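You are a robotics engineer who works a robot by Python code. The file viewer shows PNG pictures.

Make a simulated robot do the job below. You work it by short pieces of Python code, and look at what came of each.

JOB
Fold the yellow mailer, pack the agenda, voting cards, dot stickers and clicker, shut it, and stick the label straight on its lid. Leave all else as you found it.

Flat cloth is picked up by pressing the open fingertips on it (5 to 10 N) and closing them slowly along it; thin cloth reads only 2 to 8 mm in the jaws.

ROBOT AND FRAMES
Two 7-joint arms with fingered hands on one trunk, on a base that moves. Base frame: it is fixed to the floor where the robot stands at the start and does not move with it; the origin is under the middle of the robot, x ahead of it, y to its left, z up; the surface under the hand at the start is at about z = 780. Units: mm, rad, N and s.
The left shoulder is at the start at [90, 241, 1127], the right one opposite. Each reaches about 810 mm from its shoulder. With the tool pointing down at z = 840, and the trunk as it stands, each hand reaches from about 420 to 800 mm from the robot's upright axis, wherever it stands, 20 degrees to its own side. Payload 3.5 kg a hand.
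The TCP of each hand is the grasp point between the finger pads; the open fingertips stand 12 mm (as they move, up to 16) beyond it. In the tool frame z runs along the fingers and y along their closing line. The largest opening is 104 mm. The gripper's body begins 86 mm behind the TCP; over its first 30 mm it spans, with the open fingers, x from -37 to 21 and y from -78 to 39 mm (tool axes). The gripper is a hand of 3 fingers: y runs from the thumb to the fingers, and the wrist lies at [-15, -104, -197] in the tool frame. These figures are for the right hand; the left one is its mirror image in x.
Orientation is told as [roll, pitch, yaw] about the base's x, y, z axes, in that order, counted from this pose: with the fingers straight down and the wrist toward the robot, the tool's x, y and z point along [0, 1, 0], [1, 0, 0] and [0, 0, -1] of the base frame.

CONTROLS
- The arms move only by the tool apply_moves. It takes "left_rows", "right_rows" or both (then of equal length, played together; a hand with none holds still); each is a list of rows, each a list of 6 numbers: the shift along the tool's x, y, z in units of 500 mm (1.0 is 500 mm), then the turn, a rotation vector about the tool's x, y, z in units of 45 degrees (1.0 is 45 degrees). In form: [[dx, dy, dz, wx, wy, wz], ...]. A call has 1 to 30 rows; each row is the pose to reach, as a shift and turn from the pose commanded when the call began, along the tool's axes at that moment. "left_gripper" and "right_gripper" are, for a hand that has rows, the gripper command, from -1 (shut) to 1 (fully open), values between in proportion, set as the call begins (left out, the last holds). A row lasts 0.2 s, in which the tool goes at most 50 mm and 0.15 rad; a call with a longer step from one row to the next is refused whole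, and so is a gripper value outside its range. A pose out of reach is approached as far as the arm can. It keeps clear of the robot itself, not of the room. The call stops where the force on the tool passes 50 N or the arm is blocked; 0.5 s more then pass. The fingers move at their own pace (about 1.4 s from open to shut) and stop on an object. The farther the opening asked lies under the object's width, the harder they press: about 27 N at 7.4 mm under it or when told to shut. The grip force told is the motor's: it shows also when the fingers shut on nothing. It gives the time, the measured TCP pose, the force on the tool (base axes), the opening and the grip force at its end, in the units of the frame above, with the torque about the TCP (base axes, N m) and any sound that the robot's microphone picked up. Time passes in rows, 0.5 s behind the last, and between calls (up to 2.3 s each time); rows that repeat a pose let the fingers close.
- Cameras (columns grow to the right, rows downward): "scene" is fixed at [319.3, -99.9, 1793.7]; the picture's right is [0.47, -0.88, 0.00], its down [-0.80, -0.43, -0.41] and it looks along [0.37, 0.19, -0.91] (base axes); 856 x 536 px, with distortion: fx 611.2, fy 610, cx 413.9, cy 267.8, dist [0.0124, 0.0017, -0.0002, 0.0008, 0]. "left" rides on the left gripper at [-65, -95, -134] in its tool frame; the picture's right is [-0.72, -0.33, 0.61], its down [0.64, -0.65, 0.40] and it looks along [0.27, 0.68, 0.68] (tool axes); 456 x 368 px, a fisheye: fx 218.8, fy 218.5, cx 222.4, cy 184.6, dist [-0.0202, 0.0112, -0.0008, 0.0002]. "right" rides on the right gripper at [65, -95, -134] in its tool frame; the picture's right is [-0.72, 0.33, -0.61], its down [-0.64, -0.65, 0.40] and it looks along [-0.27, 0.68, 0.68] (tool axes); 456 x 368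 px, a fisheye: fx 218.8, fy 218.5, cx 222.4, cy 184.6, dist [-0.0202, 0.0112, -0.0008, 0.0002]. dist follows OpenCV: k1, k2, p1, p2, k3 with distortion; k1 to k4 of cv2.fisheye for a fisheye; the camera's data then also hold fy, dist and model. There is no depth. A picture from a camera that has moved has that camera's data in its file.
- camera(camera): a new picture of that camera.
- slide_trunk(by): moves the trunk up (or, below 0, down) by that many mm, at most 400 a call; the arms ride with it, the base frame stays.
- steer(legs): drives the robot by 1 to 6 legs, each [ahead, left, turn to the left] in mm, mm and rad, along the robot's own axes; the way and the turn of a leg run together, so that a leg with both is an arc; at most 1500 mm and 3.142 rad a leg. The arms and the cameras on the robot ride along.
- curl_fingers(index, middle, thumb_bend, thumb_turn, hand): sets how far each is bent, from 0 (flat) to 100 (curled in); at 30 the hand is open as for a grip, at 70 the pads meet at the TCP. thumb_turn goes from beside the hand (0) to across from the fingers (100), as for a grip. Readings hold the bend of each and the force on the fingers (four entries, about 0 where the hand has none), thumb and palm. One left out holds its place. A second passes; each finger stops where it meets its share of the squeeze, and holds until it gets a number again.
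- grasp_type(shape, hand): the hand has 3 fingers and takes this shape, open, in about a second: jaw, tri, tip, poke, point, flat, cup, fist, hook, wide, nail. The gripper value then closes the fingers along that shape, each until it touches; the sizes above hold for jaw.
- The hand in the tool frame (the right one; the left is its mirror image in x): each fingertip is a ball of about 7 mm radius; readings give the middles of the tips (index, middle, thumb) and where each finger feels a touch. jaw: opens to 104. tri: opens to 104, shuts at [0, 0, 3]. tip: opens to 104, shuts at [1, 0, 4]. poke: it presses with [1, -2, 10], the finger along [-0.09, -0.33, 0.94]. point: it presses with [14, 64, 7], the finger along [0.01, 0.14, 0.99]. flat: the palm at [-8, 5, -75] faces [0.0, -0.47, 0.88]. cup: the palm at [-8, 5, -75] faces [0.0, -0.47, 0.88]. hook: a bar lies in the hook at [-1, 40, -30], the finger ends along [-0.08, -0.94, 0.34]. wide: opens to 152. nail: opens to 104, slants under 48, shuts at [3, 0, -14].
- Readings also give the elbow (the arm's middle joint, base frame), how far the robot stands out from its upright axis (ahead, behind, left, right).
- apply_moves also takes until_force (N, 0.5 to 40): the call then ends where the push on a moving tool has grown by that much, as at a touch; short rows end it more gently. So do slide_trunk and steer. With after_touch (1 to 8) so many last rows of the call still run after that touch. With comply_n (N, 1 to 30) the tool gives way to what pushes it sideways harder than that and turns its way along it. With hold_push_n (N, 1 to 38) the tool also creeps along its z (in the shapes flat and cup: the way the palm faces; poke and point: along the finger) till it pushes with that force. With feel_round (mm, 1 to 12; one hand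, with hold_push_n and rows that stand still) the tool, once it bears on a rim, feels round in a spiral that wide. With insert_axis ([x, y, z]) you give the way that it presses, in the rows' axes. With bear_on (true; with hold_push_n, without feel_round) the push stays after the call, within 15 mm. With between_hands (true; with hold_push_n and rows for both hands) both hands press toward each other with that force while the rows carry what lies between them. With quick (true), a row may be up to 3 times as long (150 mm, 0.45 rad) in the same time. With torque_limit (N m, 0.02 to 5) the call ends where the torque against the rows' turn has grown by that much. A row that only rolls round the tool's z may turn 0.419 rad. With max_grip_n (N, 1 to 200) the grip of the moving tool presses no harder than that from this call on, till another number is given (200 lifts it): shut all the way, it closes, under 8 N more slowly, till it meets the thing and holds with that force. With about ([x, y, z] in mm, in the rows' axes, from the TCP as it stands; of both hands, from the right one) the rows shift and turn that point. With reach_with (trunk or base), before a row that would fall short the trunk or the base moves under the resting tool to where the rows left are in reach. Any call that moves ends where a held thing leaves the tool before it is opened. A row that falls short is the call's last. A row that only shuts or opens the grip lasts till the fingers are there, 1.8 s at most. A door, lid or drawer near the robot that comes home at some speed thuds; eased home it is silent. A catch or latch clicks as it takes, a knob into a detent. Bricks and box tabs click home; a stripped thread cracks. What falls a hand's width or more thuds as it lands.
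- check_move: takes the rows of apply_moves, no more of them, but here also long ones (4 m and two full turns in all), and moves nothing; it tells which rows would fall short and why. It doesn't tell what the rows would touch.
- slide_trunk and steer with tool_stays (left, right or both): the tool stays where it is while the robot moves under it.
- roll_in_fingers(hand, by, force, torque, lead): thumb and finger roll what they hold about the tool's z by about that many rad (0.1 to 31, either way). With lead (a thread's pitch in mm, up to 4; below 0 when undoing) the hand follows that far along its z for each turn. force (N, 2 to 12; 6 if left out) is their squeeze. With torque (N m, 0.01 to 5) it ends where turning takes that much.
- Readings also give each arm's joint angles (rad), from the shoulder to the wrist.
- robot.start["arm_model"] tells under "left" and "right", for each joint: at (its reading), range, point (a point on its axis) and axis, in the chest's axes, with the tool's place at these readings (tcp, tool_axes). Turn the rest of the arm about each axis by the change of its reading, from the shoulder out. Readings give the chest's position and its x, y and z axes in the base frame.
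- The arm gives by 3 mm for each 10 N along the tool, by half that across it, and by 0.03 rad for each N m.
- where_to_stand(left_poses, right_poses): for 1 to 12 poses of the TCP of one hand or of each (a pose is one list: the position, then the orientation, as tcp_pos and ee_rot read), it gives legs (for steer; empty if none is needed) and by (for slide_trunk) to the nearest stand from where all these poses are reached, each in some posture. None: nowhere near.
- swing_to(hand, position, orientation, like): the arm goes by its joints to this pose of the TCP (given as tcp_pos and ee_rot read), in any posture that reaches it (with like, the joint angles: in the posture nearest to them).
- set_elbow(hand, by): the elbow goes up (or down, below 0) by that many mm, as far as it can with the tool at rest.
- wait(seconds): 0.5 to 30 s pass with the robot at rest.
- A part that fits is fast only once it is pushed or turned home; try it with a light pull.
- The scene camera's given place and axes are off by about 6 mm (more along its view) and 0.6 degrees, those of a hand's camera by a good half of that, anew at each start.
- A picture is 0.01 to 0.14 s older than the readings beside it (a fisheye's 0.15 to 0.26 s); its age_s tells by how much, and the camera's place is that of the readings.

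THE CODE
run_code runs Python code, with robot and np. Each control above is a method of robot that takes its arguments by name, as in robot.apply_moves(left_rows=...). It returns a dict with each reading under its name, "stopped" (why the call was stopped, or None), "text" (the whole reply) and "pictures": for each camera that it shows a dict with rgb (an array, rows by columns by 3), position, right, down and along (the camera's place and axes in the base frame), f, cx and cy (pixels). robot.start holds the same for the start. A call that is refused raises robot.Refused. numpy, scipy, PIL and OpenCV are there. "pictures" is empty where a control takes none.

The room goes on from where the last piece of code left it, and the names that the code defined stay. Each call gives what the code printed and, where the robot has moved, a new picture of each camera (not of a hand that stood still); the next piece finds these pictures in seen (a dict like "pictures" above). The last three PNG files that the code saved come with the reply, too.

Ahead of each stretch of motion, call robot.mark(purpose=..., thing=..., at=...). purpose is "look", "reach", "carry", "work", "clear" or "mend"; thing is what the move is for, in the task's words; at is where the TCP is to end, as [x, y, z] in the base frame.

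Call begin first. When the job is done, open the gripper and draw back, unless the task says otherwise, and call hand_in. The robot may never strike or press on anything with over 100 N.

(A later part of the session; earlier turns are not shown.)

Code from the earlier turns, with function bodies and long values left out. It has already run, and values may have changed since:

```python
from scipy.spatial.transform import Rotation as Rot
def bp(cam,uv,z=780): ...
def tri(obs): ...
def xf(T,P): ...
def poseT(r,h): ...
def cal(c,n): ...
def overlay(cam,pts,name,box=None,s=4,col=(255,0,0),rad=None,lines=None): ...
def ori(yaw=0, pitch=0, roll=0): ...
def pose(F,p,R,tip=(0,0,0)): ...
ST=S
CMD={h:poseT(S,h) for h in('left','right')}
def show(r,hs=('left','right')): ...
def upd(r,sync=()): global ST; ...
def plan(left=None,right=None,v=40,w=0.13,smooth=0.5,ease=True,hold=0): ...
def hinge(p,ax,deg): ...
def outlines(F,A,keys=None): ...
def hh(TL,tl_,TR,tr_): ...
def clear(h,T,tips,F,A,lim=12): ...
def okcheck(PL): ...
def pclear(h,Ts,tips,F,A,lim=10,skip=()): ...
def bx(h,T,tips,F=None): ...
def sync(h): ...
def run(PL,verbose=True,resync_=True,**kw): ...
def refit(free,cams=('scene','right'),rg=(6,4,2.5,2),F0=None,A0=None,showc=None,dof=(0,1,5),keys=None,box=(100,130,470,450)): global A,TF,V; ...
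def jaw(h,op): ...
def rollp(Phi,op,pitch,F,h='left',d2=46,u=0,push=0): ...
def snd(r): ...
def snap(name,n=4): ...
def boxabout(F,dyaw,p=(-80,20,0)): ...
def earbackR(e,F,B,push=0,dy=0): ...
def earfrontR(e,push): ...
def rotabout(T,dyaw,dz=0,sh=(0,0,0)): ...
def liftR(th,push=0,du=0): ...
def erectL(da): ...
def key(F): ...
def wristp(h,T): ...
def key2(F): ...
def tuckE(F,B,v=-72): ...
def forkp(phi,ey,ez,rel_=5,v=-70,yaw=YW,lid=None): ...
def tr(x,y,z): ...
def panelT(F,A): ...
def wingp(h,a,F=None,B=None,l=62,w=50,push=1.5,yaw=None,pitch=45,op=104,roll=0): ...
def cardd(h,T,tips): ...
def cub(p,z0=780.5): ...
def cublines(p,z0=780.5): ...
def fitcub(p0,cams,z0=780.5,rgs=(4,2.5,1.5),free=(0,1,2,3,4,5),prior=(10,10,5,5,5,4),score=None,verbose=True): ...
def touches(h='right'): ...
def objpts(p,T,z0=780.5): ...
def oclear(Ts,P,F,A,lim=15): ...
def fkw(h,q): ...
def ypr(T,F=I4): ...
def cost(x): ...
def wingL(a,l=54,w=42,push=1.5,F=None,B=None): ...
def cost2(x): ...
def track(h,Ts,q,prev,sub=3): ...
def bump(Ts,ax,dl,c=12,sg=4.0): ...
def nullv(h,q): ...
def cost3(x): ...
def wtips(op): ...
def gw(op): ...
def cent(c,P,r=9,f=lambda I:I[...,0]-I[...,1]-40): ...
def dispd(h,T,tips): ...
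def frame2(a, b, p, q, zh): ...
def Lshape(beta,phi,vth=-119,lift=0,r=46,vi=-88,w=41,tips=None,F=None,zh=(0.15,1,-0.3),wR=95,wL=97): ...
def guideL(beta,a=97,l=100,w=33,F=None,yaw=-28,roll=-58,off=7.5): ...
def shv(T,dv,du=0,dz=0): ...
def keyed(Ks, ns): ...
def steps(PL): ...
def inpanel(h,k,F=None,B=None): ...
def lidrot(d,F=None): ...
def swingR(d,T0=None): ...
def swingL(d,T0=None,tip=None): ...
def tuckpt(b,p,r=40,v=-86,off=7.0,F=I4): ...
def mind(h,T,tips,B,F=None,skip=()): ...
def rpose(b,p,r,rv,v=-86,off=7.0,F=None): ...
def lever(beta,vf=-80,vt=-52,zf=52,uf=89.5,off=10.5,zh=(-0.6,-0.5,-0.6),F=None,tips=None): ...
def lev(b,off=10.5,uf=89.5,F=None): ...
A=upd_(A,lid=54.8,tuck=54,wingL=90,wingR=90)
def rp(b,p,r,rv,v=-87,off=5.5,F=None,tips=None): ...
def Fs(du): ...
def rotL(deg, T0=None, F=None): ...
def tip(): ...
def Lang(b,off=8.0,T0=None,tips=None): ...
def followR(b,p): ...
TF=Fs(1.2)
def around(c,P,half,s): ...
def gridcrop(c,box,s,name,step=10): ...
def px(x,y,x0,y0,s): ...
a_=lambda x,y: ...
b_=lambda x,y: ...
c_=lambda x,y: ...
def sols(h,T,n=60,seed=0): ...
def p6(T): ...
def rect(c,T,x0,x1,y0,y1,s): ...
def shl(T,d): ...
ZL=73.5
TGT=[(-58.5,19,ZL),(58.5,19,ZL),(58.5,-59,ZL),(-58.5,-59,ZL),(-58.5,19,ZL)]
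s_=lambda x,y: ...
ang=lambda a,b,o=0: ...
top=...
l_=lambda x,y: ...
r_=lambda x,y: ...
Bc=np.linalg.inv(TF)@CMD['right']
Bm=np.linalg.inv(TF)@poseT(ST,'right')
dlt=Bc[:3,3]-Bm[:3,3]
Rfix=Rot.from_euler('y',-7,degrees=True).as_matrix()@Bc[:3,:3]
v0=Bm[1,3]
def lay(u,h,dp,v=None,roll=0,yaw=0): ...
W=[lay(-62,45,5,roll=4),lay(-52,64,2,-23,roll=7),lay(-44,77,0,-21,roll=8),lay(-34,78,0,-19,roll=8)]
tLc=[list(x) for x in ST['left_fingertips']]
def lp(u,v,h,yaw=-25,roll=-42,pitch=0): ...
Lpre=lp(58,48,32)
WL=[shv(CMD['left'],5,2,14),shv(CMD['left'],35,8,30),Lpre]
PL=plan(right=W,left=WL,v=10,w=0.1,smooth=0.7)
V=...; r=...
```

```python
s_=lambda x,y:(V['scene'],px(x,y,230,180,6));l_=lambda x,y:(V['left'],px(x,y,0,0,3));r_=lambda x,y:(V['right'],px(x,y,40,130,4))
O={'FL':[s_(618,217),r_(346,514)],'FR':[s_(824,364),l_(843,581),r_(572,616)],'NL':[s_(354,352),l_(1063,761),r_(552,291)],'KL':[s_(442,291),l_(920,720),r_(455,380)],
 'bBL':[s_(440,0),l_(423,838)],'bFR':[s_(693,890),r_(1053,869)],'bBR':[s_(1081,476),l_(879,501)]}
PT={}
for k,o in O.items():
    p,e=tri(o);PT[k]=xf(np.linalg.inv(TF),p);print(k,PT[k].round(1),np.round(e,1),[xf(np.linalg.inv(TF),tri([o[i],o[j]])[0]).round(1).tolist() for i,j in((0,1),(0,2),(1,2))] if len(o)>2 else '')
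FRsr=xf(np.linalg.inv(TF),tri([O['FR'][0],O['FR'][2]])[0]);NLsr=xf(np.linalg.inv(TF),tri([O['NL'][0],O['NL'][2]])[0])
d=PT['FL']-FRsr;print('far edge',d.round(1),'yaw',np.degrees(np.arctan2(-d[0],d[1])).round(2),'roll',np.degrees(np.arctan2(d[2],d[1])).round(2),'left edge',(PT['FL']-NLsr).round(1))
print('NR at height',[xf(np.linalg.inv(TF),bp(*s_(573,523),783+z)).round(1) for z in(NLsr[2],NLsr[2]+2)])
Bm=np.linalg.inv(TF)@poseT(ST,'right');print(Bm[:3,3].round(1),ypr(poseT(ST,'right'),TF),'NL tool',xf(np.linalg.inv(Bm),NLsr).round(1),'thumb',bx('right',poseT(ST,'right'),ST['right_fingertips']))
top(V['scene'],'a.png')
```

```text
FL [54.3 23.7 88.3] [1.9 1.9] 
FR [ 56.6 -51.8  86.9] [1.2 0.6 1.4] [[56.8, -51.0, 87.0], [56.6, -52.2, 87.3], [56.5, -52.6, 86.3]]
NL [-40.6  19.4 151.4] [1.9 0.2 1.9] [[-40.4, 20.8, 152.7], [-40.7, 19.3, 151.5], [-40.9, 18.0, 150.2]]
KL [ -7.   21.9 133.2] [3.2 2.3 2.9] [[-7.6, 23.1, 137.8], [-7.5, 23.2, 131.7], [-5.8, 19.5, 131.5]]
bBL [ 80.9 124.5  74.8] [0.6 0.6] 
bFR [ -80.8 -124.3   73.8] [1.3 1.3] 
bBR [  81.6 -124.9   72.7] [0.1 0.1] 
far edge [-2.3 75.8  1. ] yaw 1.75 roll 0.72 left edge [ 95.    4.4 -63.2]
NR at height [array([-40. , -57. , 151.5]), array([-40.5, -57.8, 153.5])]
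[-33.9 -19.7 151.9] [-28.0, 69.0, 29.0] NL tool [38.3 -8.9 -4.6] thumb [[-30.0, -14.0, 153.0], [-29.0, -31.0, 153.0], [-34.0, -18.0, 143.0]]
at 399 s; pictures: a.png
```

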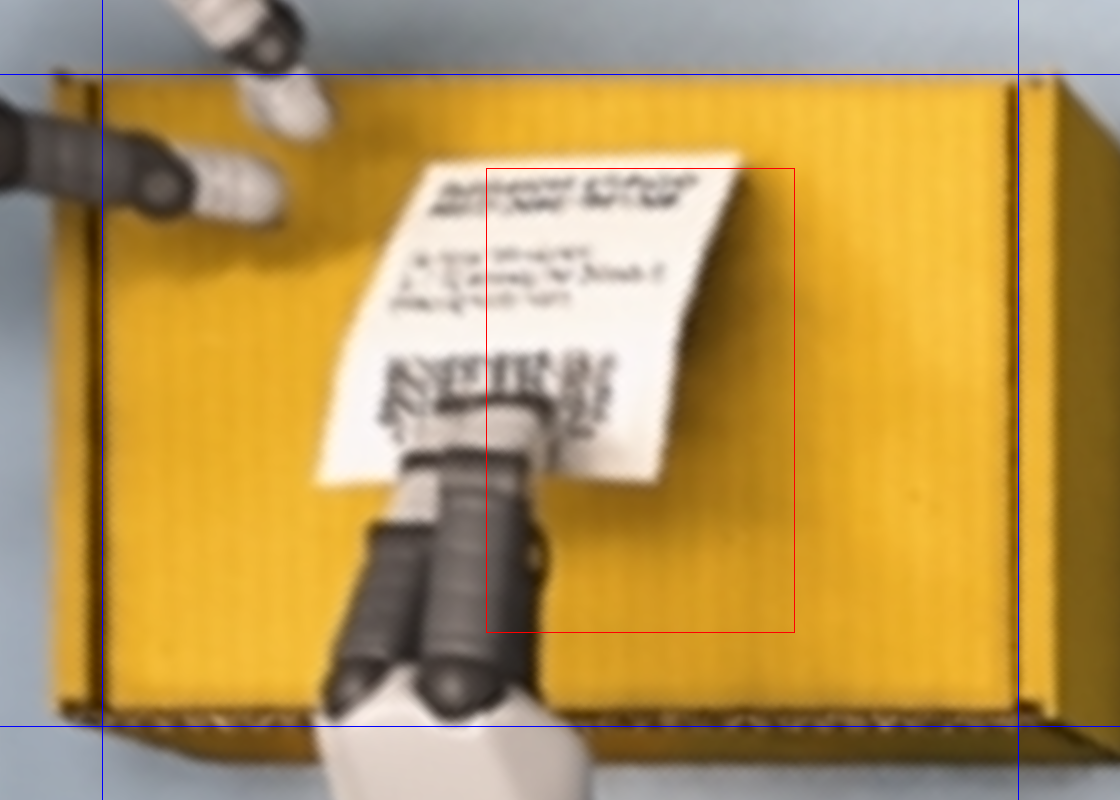

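```python
Bc=np.linalg.inv(TF)@CMD['right'];Bm=np.linalg.inv(TF)@poseT(ST,'right');dlt=Bc[:3,3]-Bm[:3,3];print(dlt.round(1));v0=-21.2
Rfix=Rot.from_euler('z',-2.0,degrees=True).as_matrix()@Rot.from_euler('x',-0.7,degrees=True).as_matrix()@Bc[:3,:3]
Rk=[lay(-32.5,71,0),lay(-32,64,0),lay(-40.5,50,2),lay(-46.3,36,4.5),lay(-49,24.5,7)]
tLc=[list(x) for x in ST['left_fingertips']]
Lk=[CMD['left'],CMD['left'],CMD['left'],lp(52,30,28,yaw=-20),lp(42,-15,14,yaw=-18)]
print(clear('right',Rk[-1],ST['right_fingertips'],TF,A,20),track('left',[lp(42,-20,0,yaw=-18)],np.array(ST['left_joint angles']),CMD['left'],6).round(2),hh(Lk[-1],tLc,Rk[-1],ST['right_fingertips']))
PL=keyed({'right':Rk,'left':Lk},[3,3,3,3,4]);print(steps(PL))
if okcheck(PL):
    robot.mark(purpose='mend',thing='label',at=[float(x) for x in Rk[-1][:3,3]])
    r=run(PL);touches('right');print(snd(r))
    V={nm:cal(snap(nm,4),nm) for nm in('scene','left','right')}
    top(V['scene'],'a.png');top(V['left'],'b.png');overlay(V['right'],[],'r.png',(40,130,310,368),4)
```

```text
[-0.1  0.1  0. ]
['front-thumb 8', 'lid-thumb 5', 'tuck-thumb 9'] [[ 1.17  0.11 -0.67  1.01  1.23 -1.08  0.19  0.  ]] ('thumb', 'index', 48)
{'right': [5.46, 0.01], 'left': [12.14, 0.03]}
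right 16 every row is in reach
left 16 every row is in reach
t 402.9 stopped: None sound: []
  right [593.3 247.1 881. ] [ 19.42 -63.43 -31.91] F [0.5, 0.3, 0.0] open 0.1 g 9.7 ff [6.9, 1.8, 0.0, 0.0, 8.7, 0.1] q [ 0.41  0.   -0.93  1.68  1.62  1.17 -1.58]
  left [673.7 235.1 888.6] [-42.     0.   -29.39] F [0.5, -0.2, 0.5] open 4.8 g 0.0 ff [0.0, 0.0, 0.0, 0.0, 0.0, 0.0] q [ 1.19  0.11 -0.65  1.03  1.23 -1.11  0.21]
tips [[5.8, 1.2, 4.0], [-10.8, 5.8, 3.8], [0.3, -8.7, 3.0]] z [881.2 883.  872. ] touch [[6.4, -4.1, 2.9], [-11.1, -1.3, 3.0], [1.0, -3.2, 2.6]] [877.1, 876.9, 877.2] [71.0, 71.0, 69.0, 100.0]
['t: 402.9']
at 403 s; pictures: scene, right, left, a.png, b.png, r.png
```

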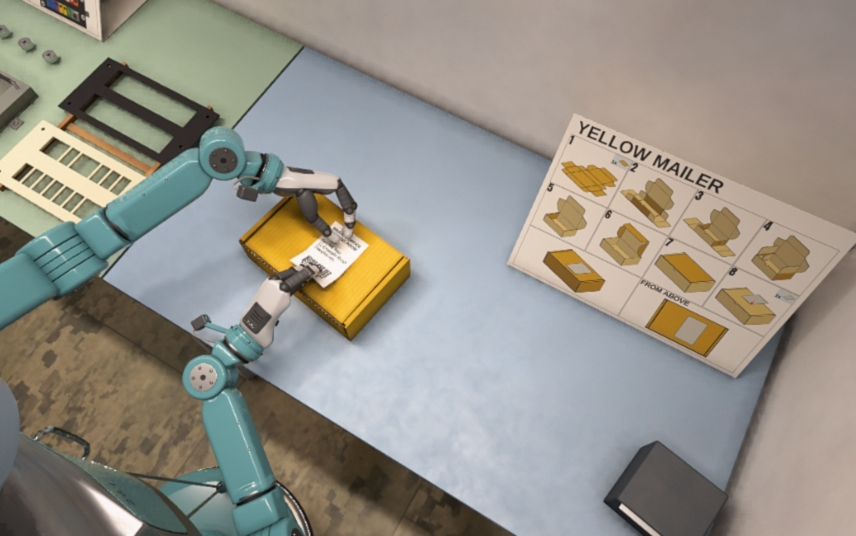

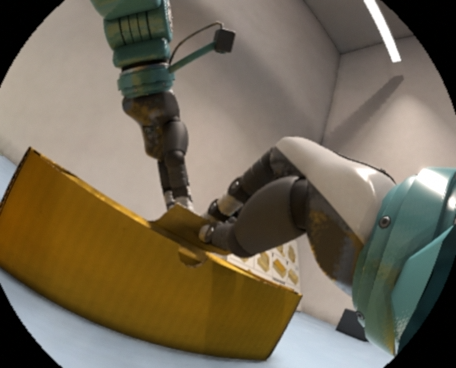

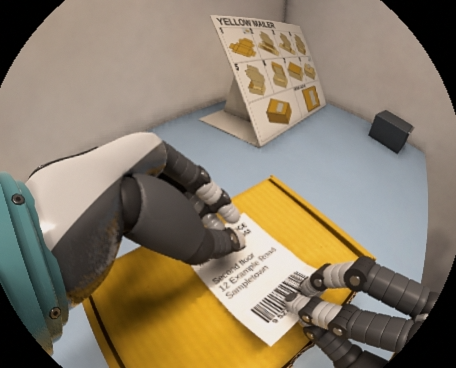

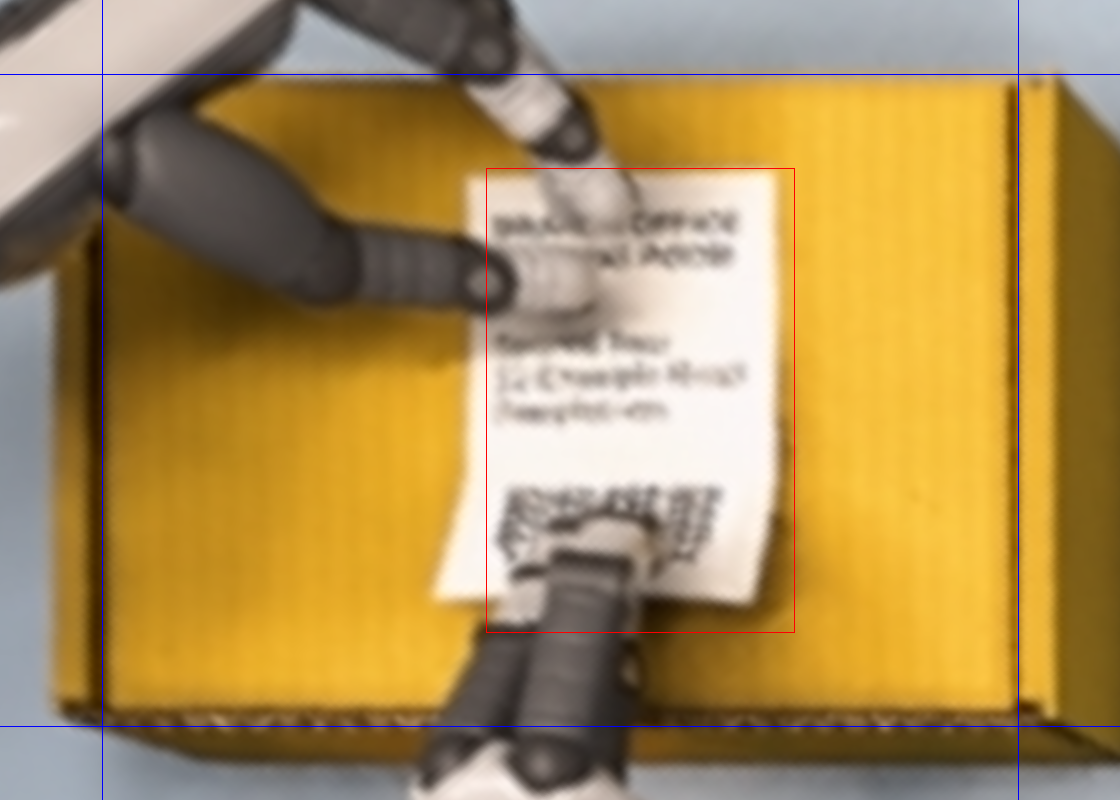

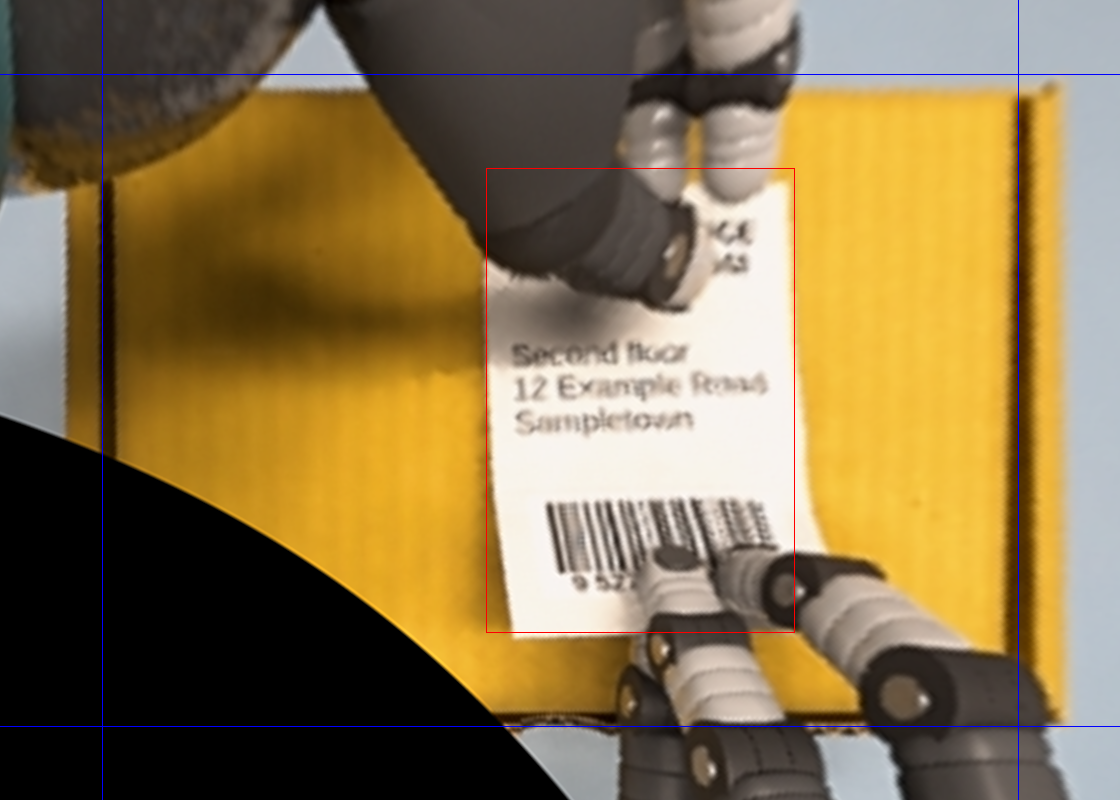

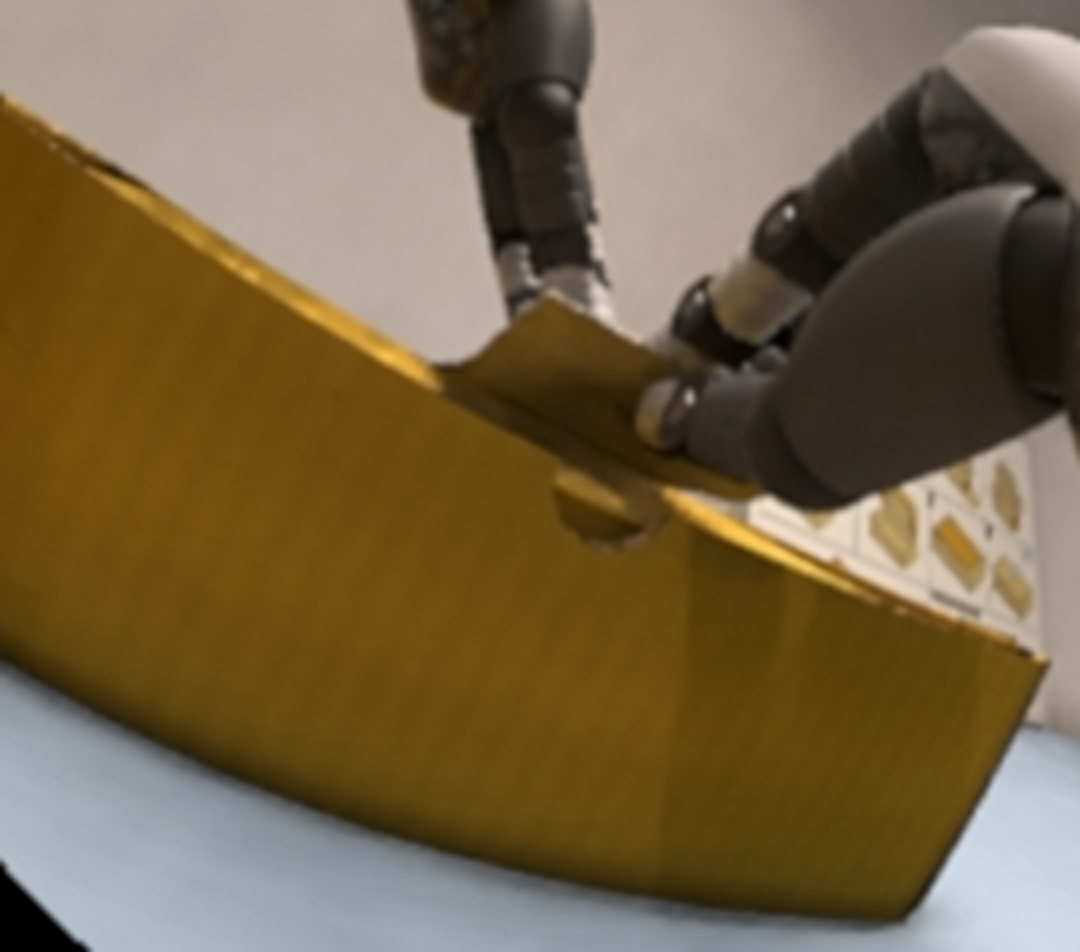

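```python
c_=CMD['right'][:3,3];Rn=shv(hinge(c_,(0,0,1),-1.1)@CMD['right'],-0.7,1.8,0)
PL=keyed({'right':[Rn,Rn],'left':[lp(40,-19,7,yaw=-18),lp(40,-20,3,yaw=-18)]},[2,1])
robot.mark(purpose='work',thing='label',at=[float(x) for x in lp(40,-20,0,yaw=-18)[:3,3]])
r=run(PL)
r=run(keyed({'left':[shv(CMD['left'],1.5,0,-8)]},[6]),until_force=2.5);touches('left');print(snd(r))
V={nm:cal(snap(nm,4),nm) for nm in('scene','left')};top(V['scene'],'a.png');top(V['left'],'b.png')
```

```text
t 404.0 stopped: None sound: []
  right [595.1 245.7 881.9] [ 19.37 -63.31 -33.52] F [-0.9, 1.2, -0.4] open 0.1 g 10.0 ff [6.7, 2.0, 0.0, 0.0, 9.1, 0.1] q [ 0.41 -0.02 -0.93  1.66  1.61  1.19 -1.59]
  left [670.3 229.8 878.3] [-42.17  -0.11 -29.34] F [0.7, -0.5, 0.1] open 4.8 g 0.0 ff [0.0, 0.0, 0.0, 0.0, 0.0, 0.0] q [ 1.18  0.12 -0.69  1.02  1.25 -1.07  0.21]
t 405.3 stopped: stopped in row 4 (left hand): the force on the tool changed by as much as was asked; the commanded pose now lies on the row's line, as far along as the tool got sound: []
  left [670.9 231.5 875.9] [-42.    -0.06 -29.39] F [-0.2, -0.2, -0.6] open 5.4 g 0.0 ff [0.0, 0.4, 0.0, 0.0, 0.0, 0.0] q [ 1.17  0.12 -0.69  1.02  1.25 -1.07  0.2 ]
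tips [[-6.2, 10.0, 3.7], [10.3, 10.9, 4.1], [-0.3, -11.3, 3.2]] z [877.3 866.  873.7] touch [None, [15.0, 6.9, 11.1], None] [None, 857.6, None] [68.0, 68.0, 68.0, 100.0]
['t: 405.3', "stopped in row 4 (left hand): the force on the tool changed by as much as was asked; the commanded pose now lies on the row's line, as far along as the tool got"]
at 405 s; pictures: scene, left, a.png, b.png
```

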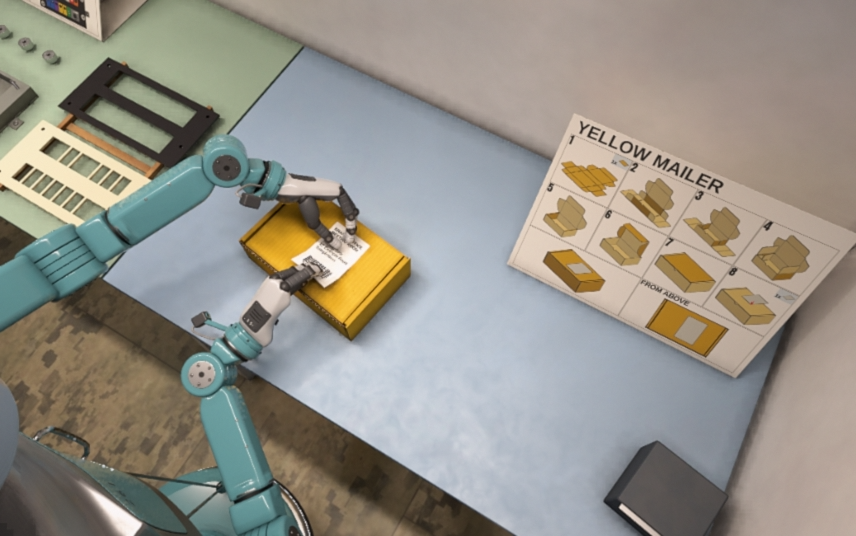

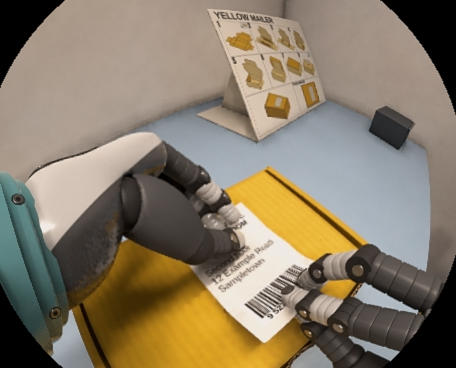

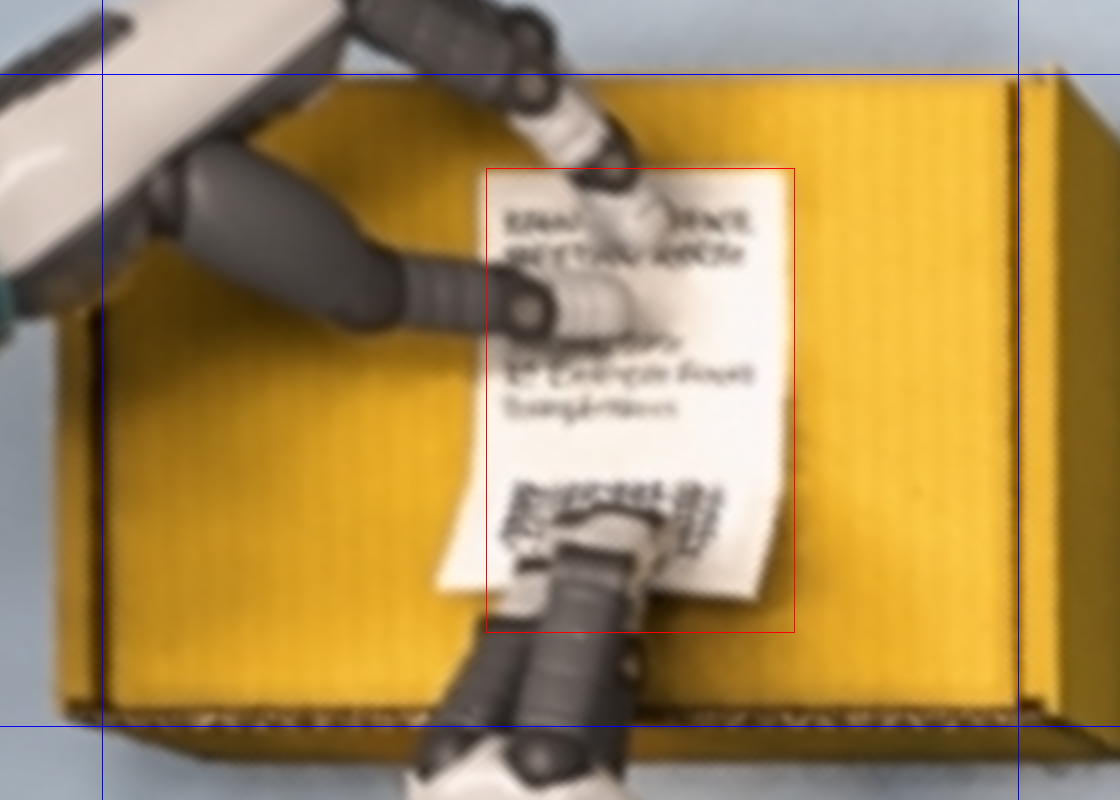

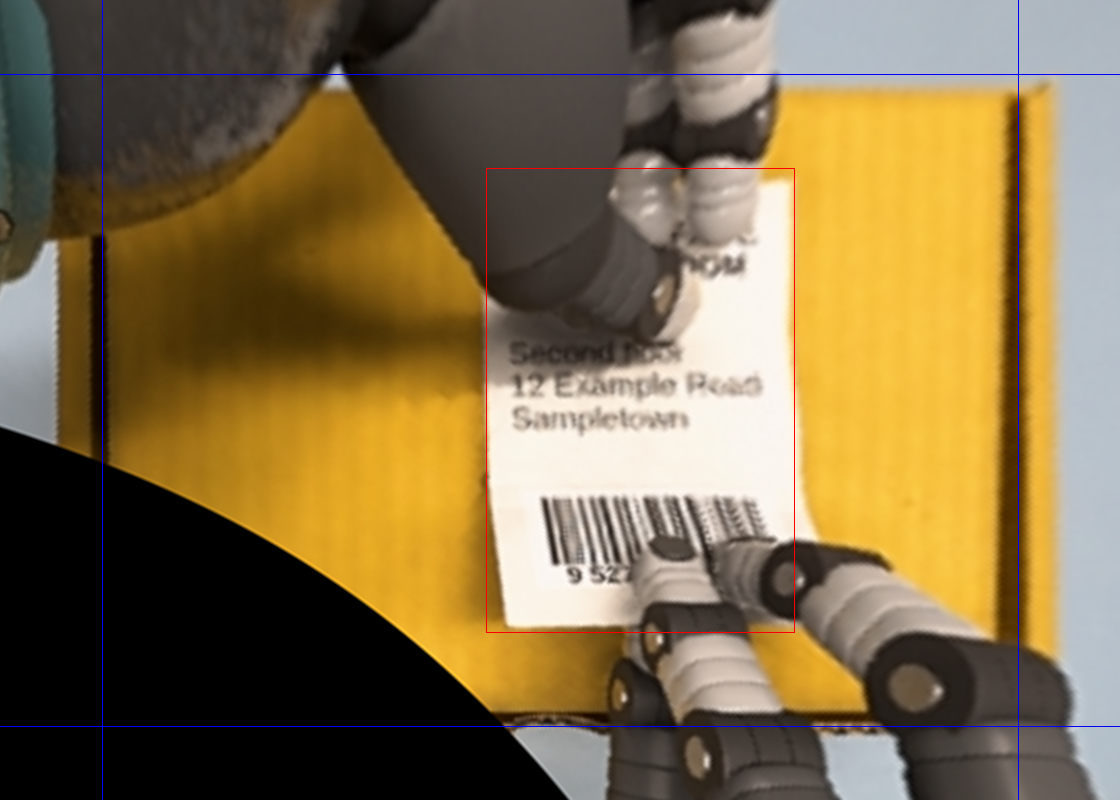

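```python
Ln=shv(CMD['left'],0.6,0,-2.4)
r=run(keyed({'left':[Ln]},[3]));touches('left')
robot.mark(purpose='clear',thing='label',at=[float(x) for x in CMD['right'][:3,3]])
r=upd(robot.curl_fingers(index=56,middle=56,hand='right'));show(r);touches('right');print(snd(r))
V={nm:cal(snap(nm,3),nm) for nm in('scene','left','right')};top(V['scene'],'a.png');top(V['left'],'b.png');overlay(V['right'],[],'r.png',(40,130,310,368),4)
```

```text
t 406.4 stopped: None sound: []
  left [671.2 232.  875.6] [-42.06  -0.34 -29.34] F [-0.7, -0.3, 3.6] open 5.3 g 0.1 ff [0.1, 4.7, 0.0, 0.1, 0.1, 0.0] q [ 1.17  0.12 -0.69  1.02  1.25 -1.07  0.2 ]
tips [[-6.2, 10.0, 3.7], [10.3, 10.9, 4.1], [-0.3, -11.3, 3.2]] z [877.1 865.7 873.4] touch [None, [14.9, 8.2, 11.5], None] [None, 857.1, None] [68.0, 68.0, 68.0, 100.0]
t 407.7 stopped: None sound: []
  left [671.2 231.6 875.9] [-42.06  -0.4  -29.39] F [-0.6, -0.6, 5.9] open 4.9 g 0.1 ff [0.0, 5.6, 0.0, 0.0, 0.0, 0.0] q [ 1.17  0.12 -0.69  1.02  1.26 -1.07  0.19]
  right [594.4 245.7 882.6] [ 19.37 -63.31 -33.4 ] F [0.8, -0.1, -0.9] open 6.9 g 0.0 ff [0.0, 0.1, 0.0, 0.0, 1.0, 0.0] q [ 0.41 -0.02 -0.93  1.66  1.61  1.19 -1.59]
tips [[6.3, 11.6, 6.3], [-10.5, 24.2, 3.5], [0.3, -9.3, 4.0]] z [891.2 901.2 872.6] touch [None, None, [1.0, -2.2, 4.1]] [None, None, 879.0] [63.0, 57.0, 69.0, 100.0]
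['t: 407.7']
at 408 s; pictures: scene, right, a.png, b.png, r.png
```

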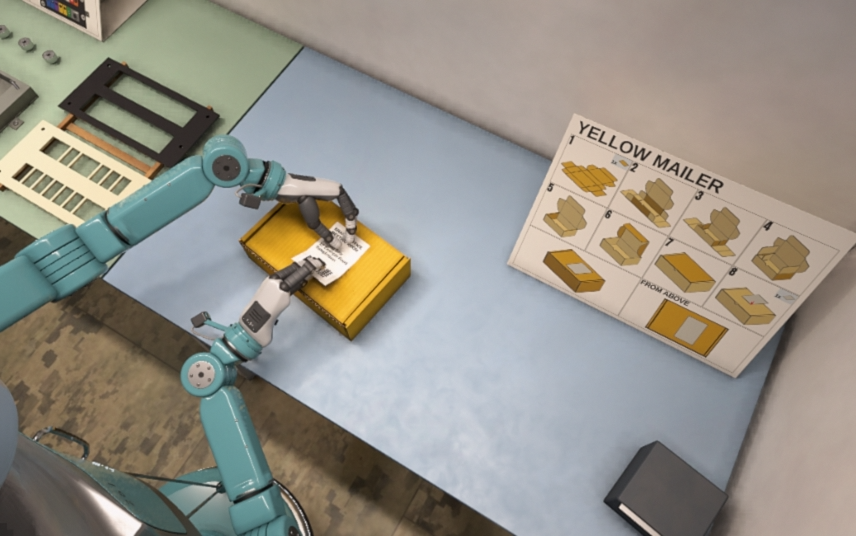

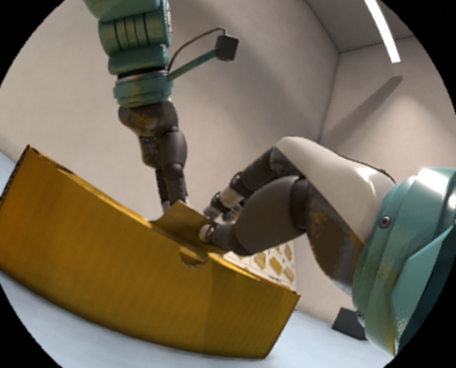

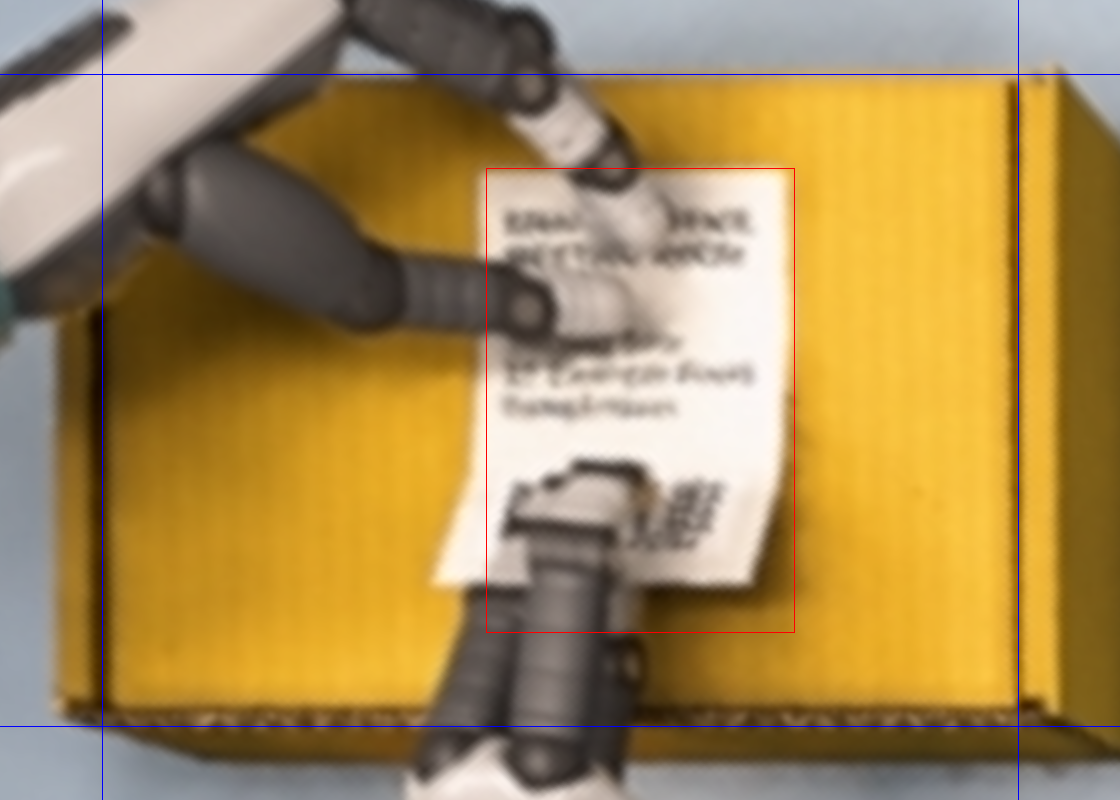

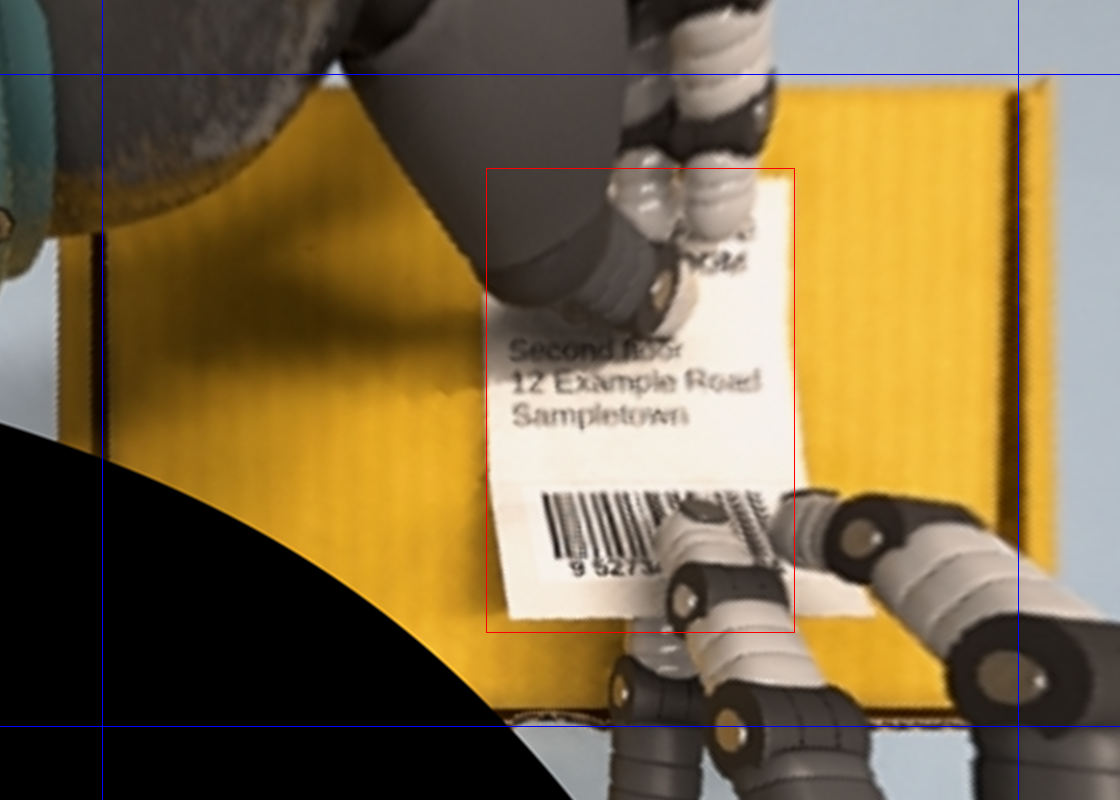

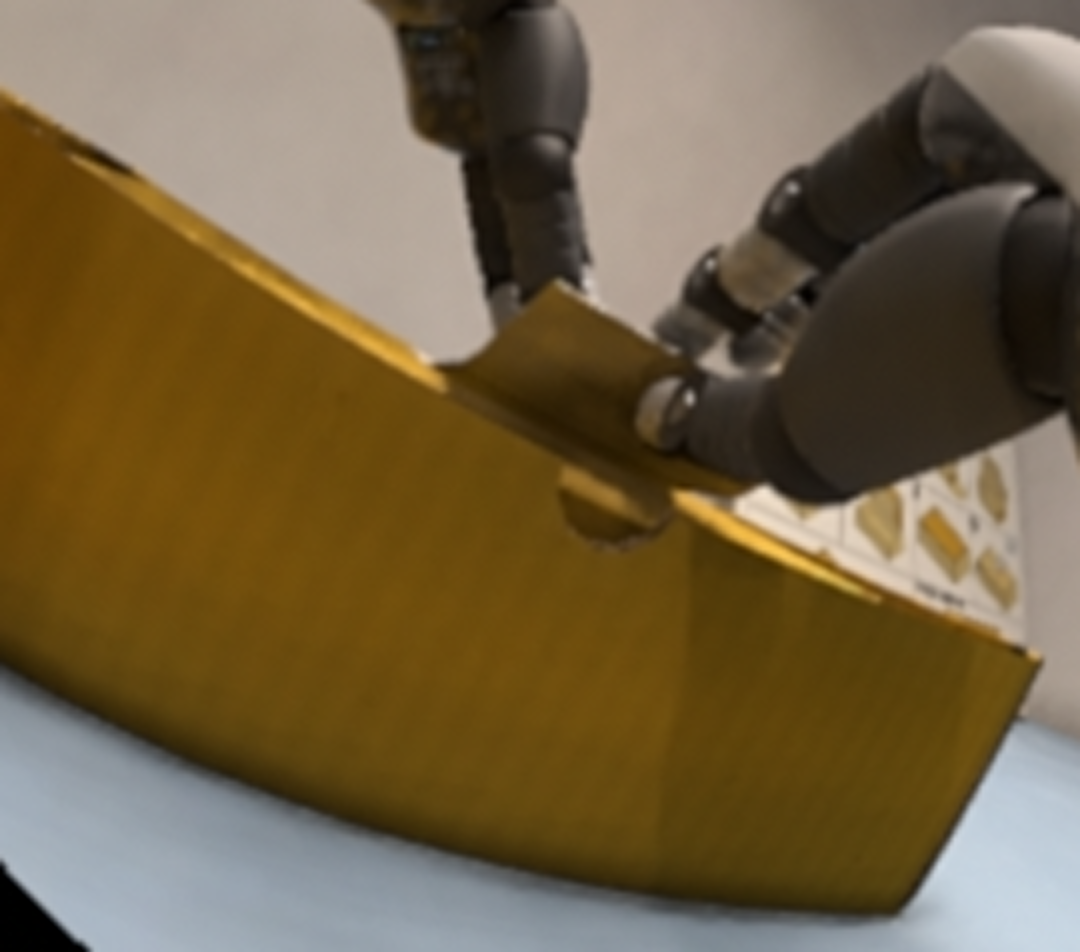

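```python
Rn=shv(CMD['right'],0,-18,-1)
robot.mark(purpose='clear',thing='label',at=[float(x) for x in Rn[:3,3]])
r=run(keyed({'right':[Rn]},[8]),until_force=2.5);show(r,['left']);touches('right');print(snd(r))
V={nm:cal(snap(nm,3),nm) for nm in('scene','left','right')};top(V['scene'],'a.png');top(V['left'],'b.png');overlay(V['right'],[],'r.png',(40,130,310,368),4)
```

```text
t 408.8 stopped: stopped in row 3 (right hand): the force on the tool changed by as much as was asked; the commanded pose now lies on the row's line, as far along as the tool got sound: []
  right [592.  245.7 880.9] [ 19.37 -63.31 -33.4 ] F [0.6, -0.1, -0.8] open 18.6 g 0.2 ff [0.1, 0.1, 0.1, 0.0, 0.6, 0.1] q [ 0.41 -0.02 -0.93  1.67  1.6   1.19 -1.59]
t 408.8 stopped: stopped in row 3 (right hand): the force on the tool changed by as much as was asked; the commanded pose now lies on the row's line, as far along as the tool got sound: []
  left [669.6 232.6 876.9] [-42.06  -0.4  -29.39] F [-0.1, 0.7, 2.5] open 4.8 g 0.0 ff [0.0, 2.1, 0.0, 0.0, 0.0, 0.0] q [ 1.17  0.12 -0.69  1.03  1.25 -1.07  0.2 ]
tips [[8.4, 24.2, 8.5], [-10.5, 24.2, 3.5], [0.3, -9.3, 4.0]] z [900.2 899.5 870.9] touch [None, None, [1.0, -1.9, 2.0]] [None, None, 878.5] [53.0, 57.0, 69.0, 100.0]
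['t: 408.8', "stopped in row 3 (right hand): the force on the tool changed by as much as was asked; the commanded pose now lies on the row's line, as far along as the tool got"]
at 409 s; pictures: scene, right, a.png, b.png, r.png
```

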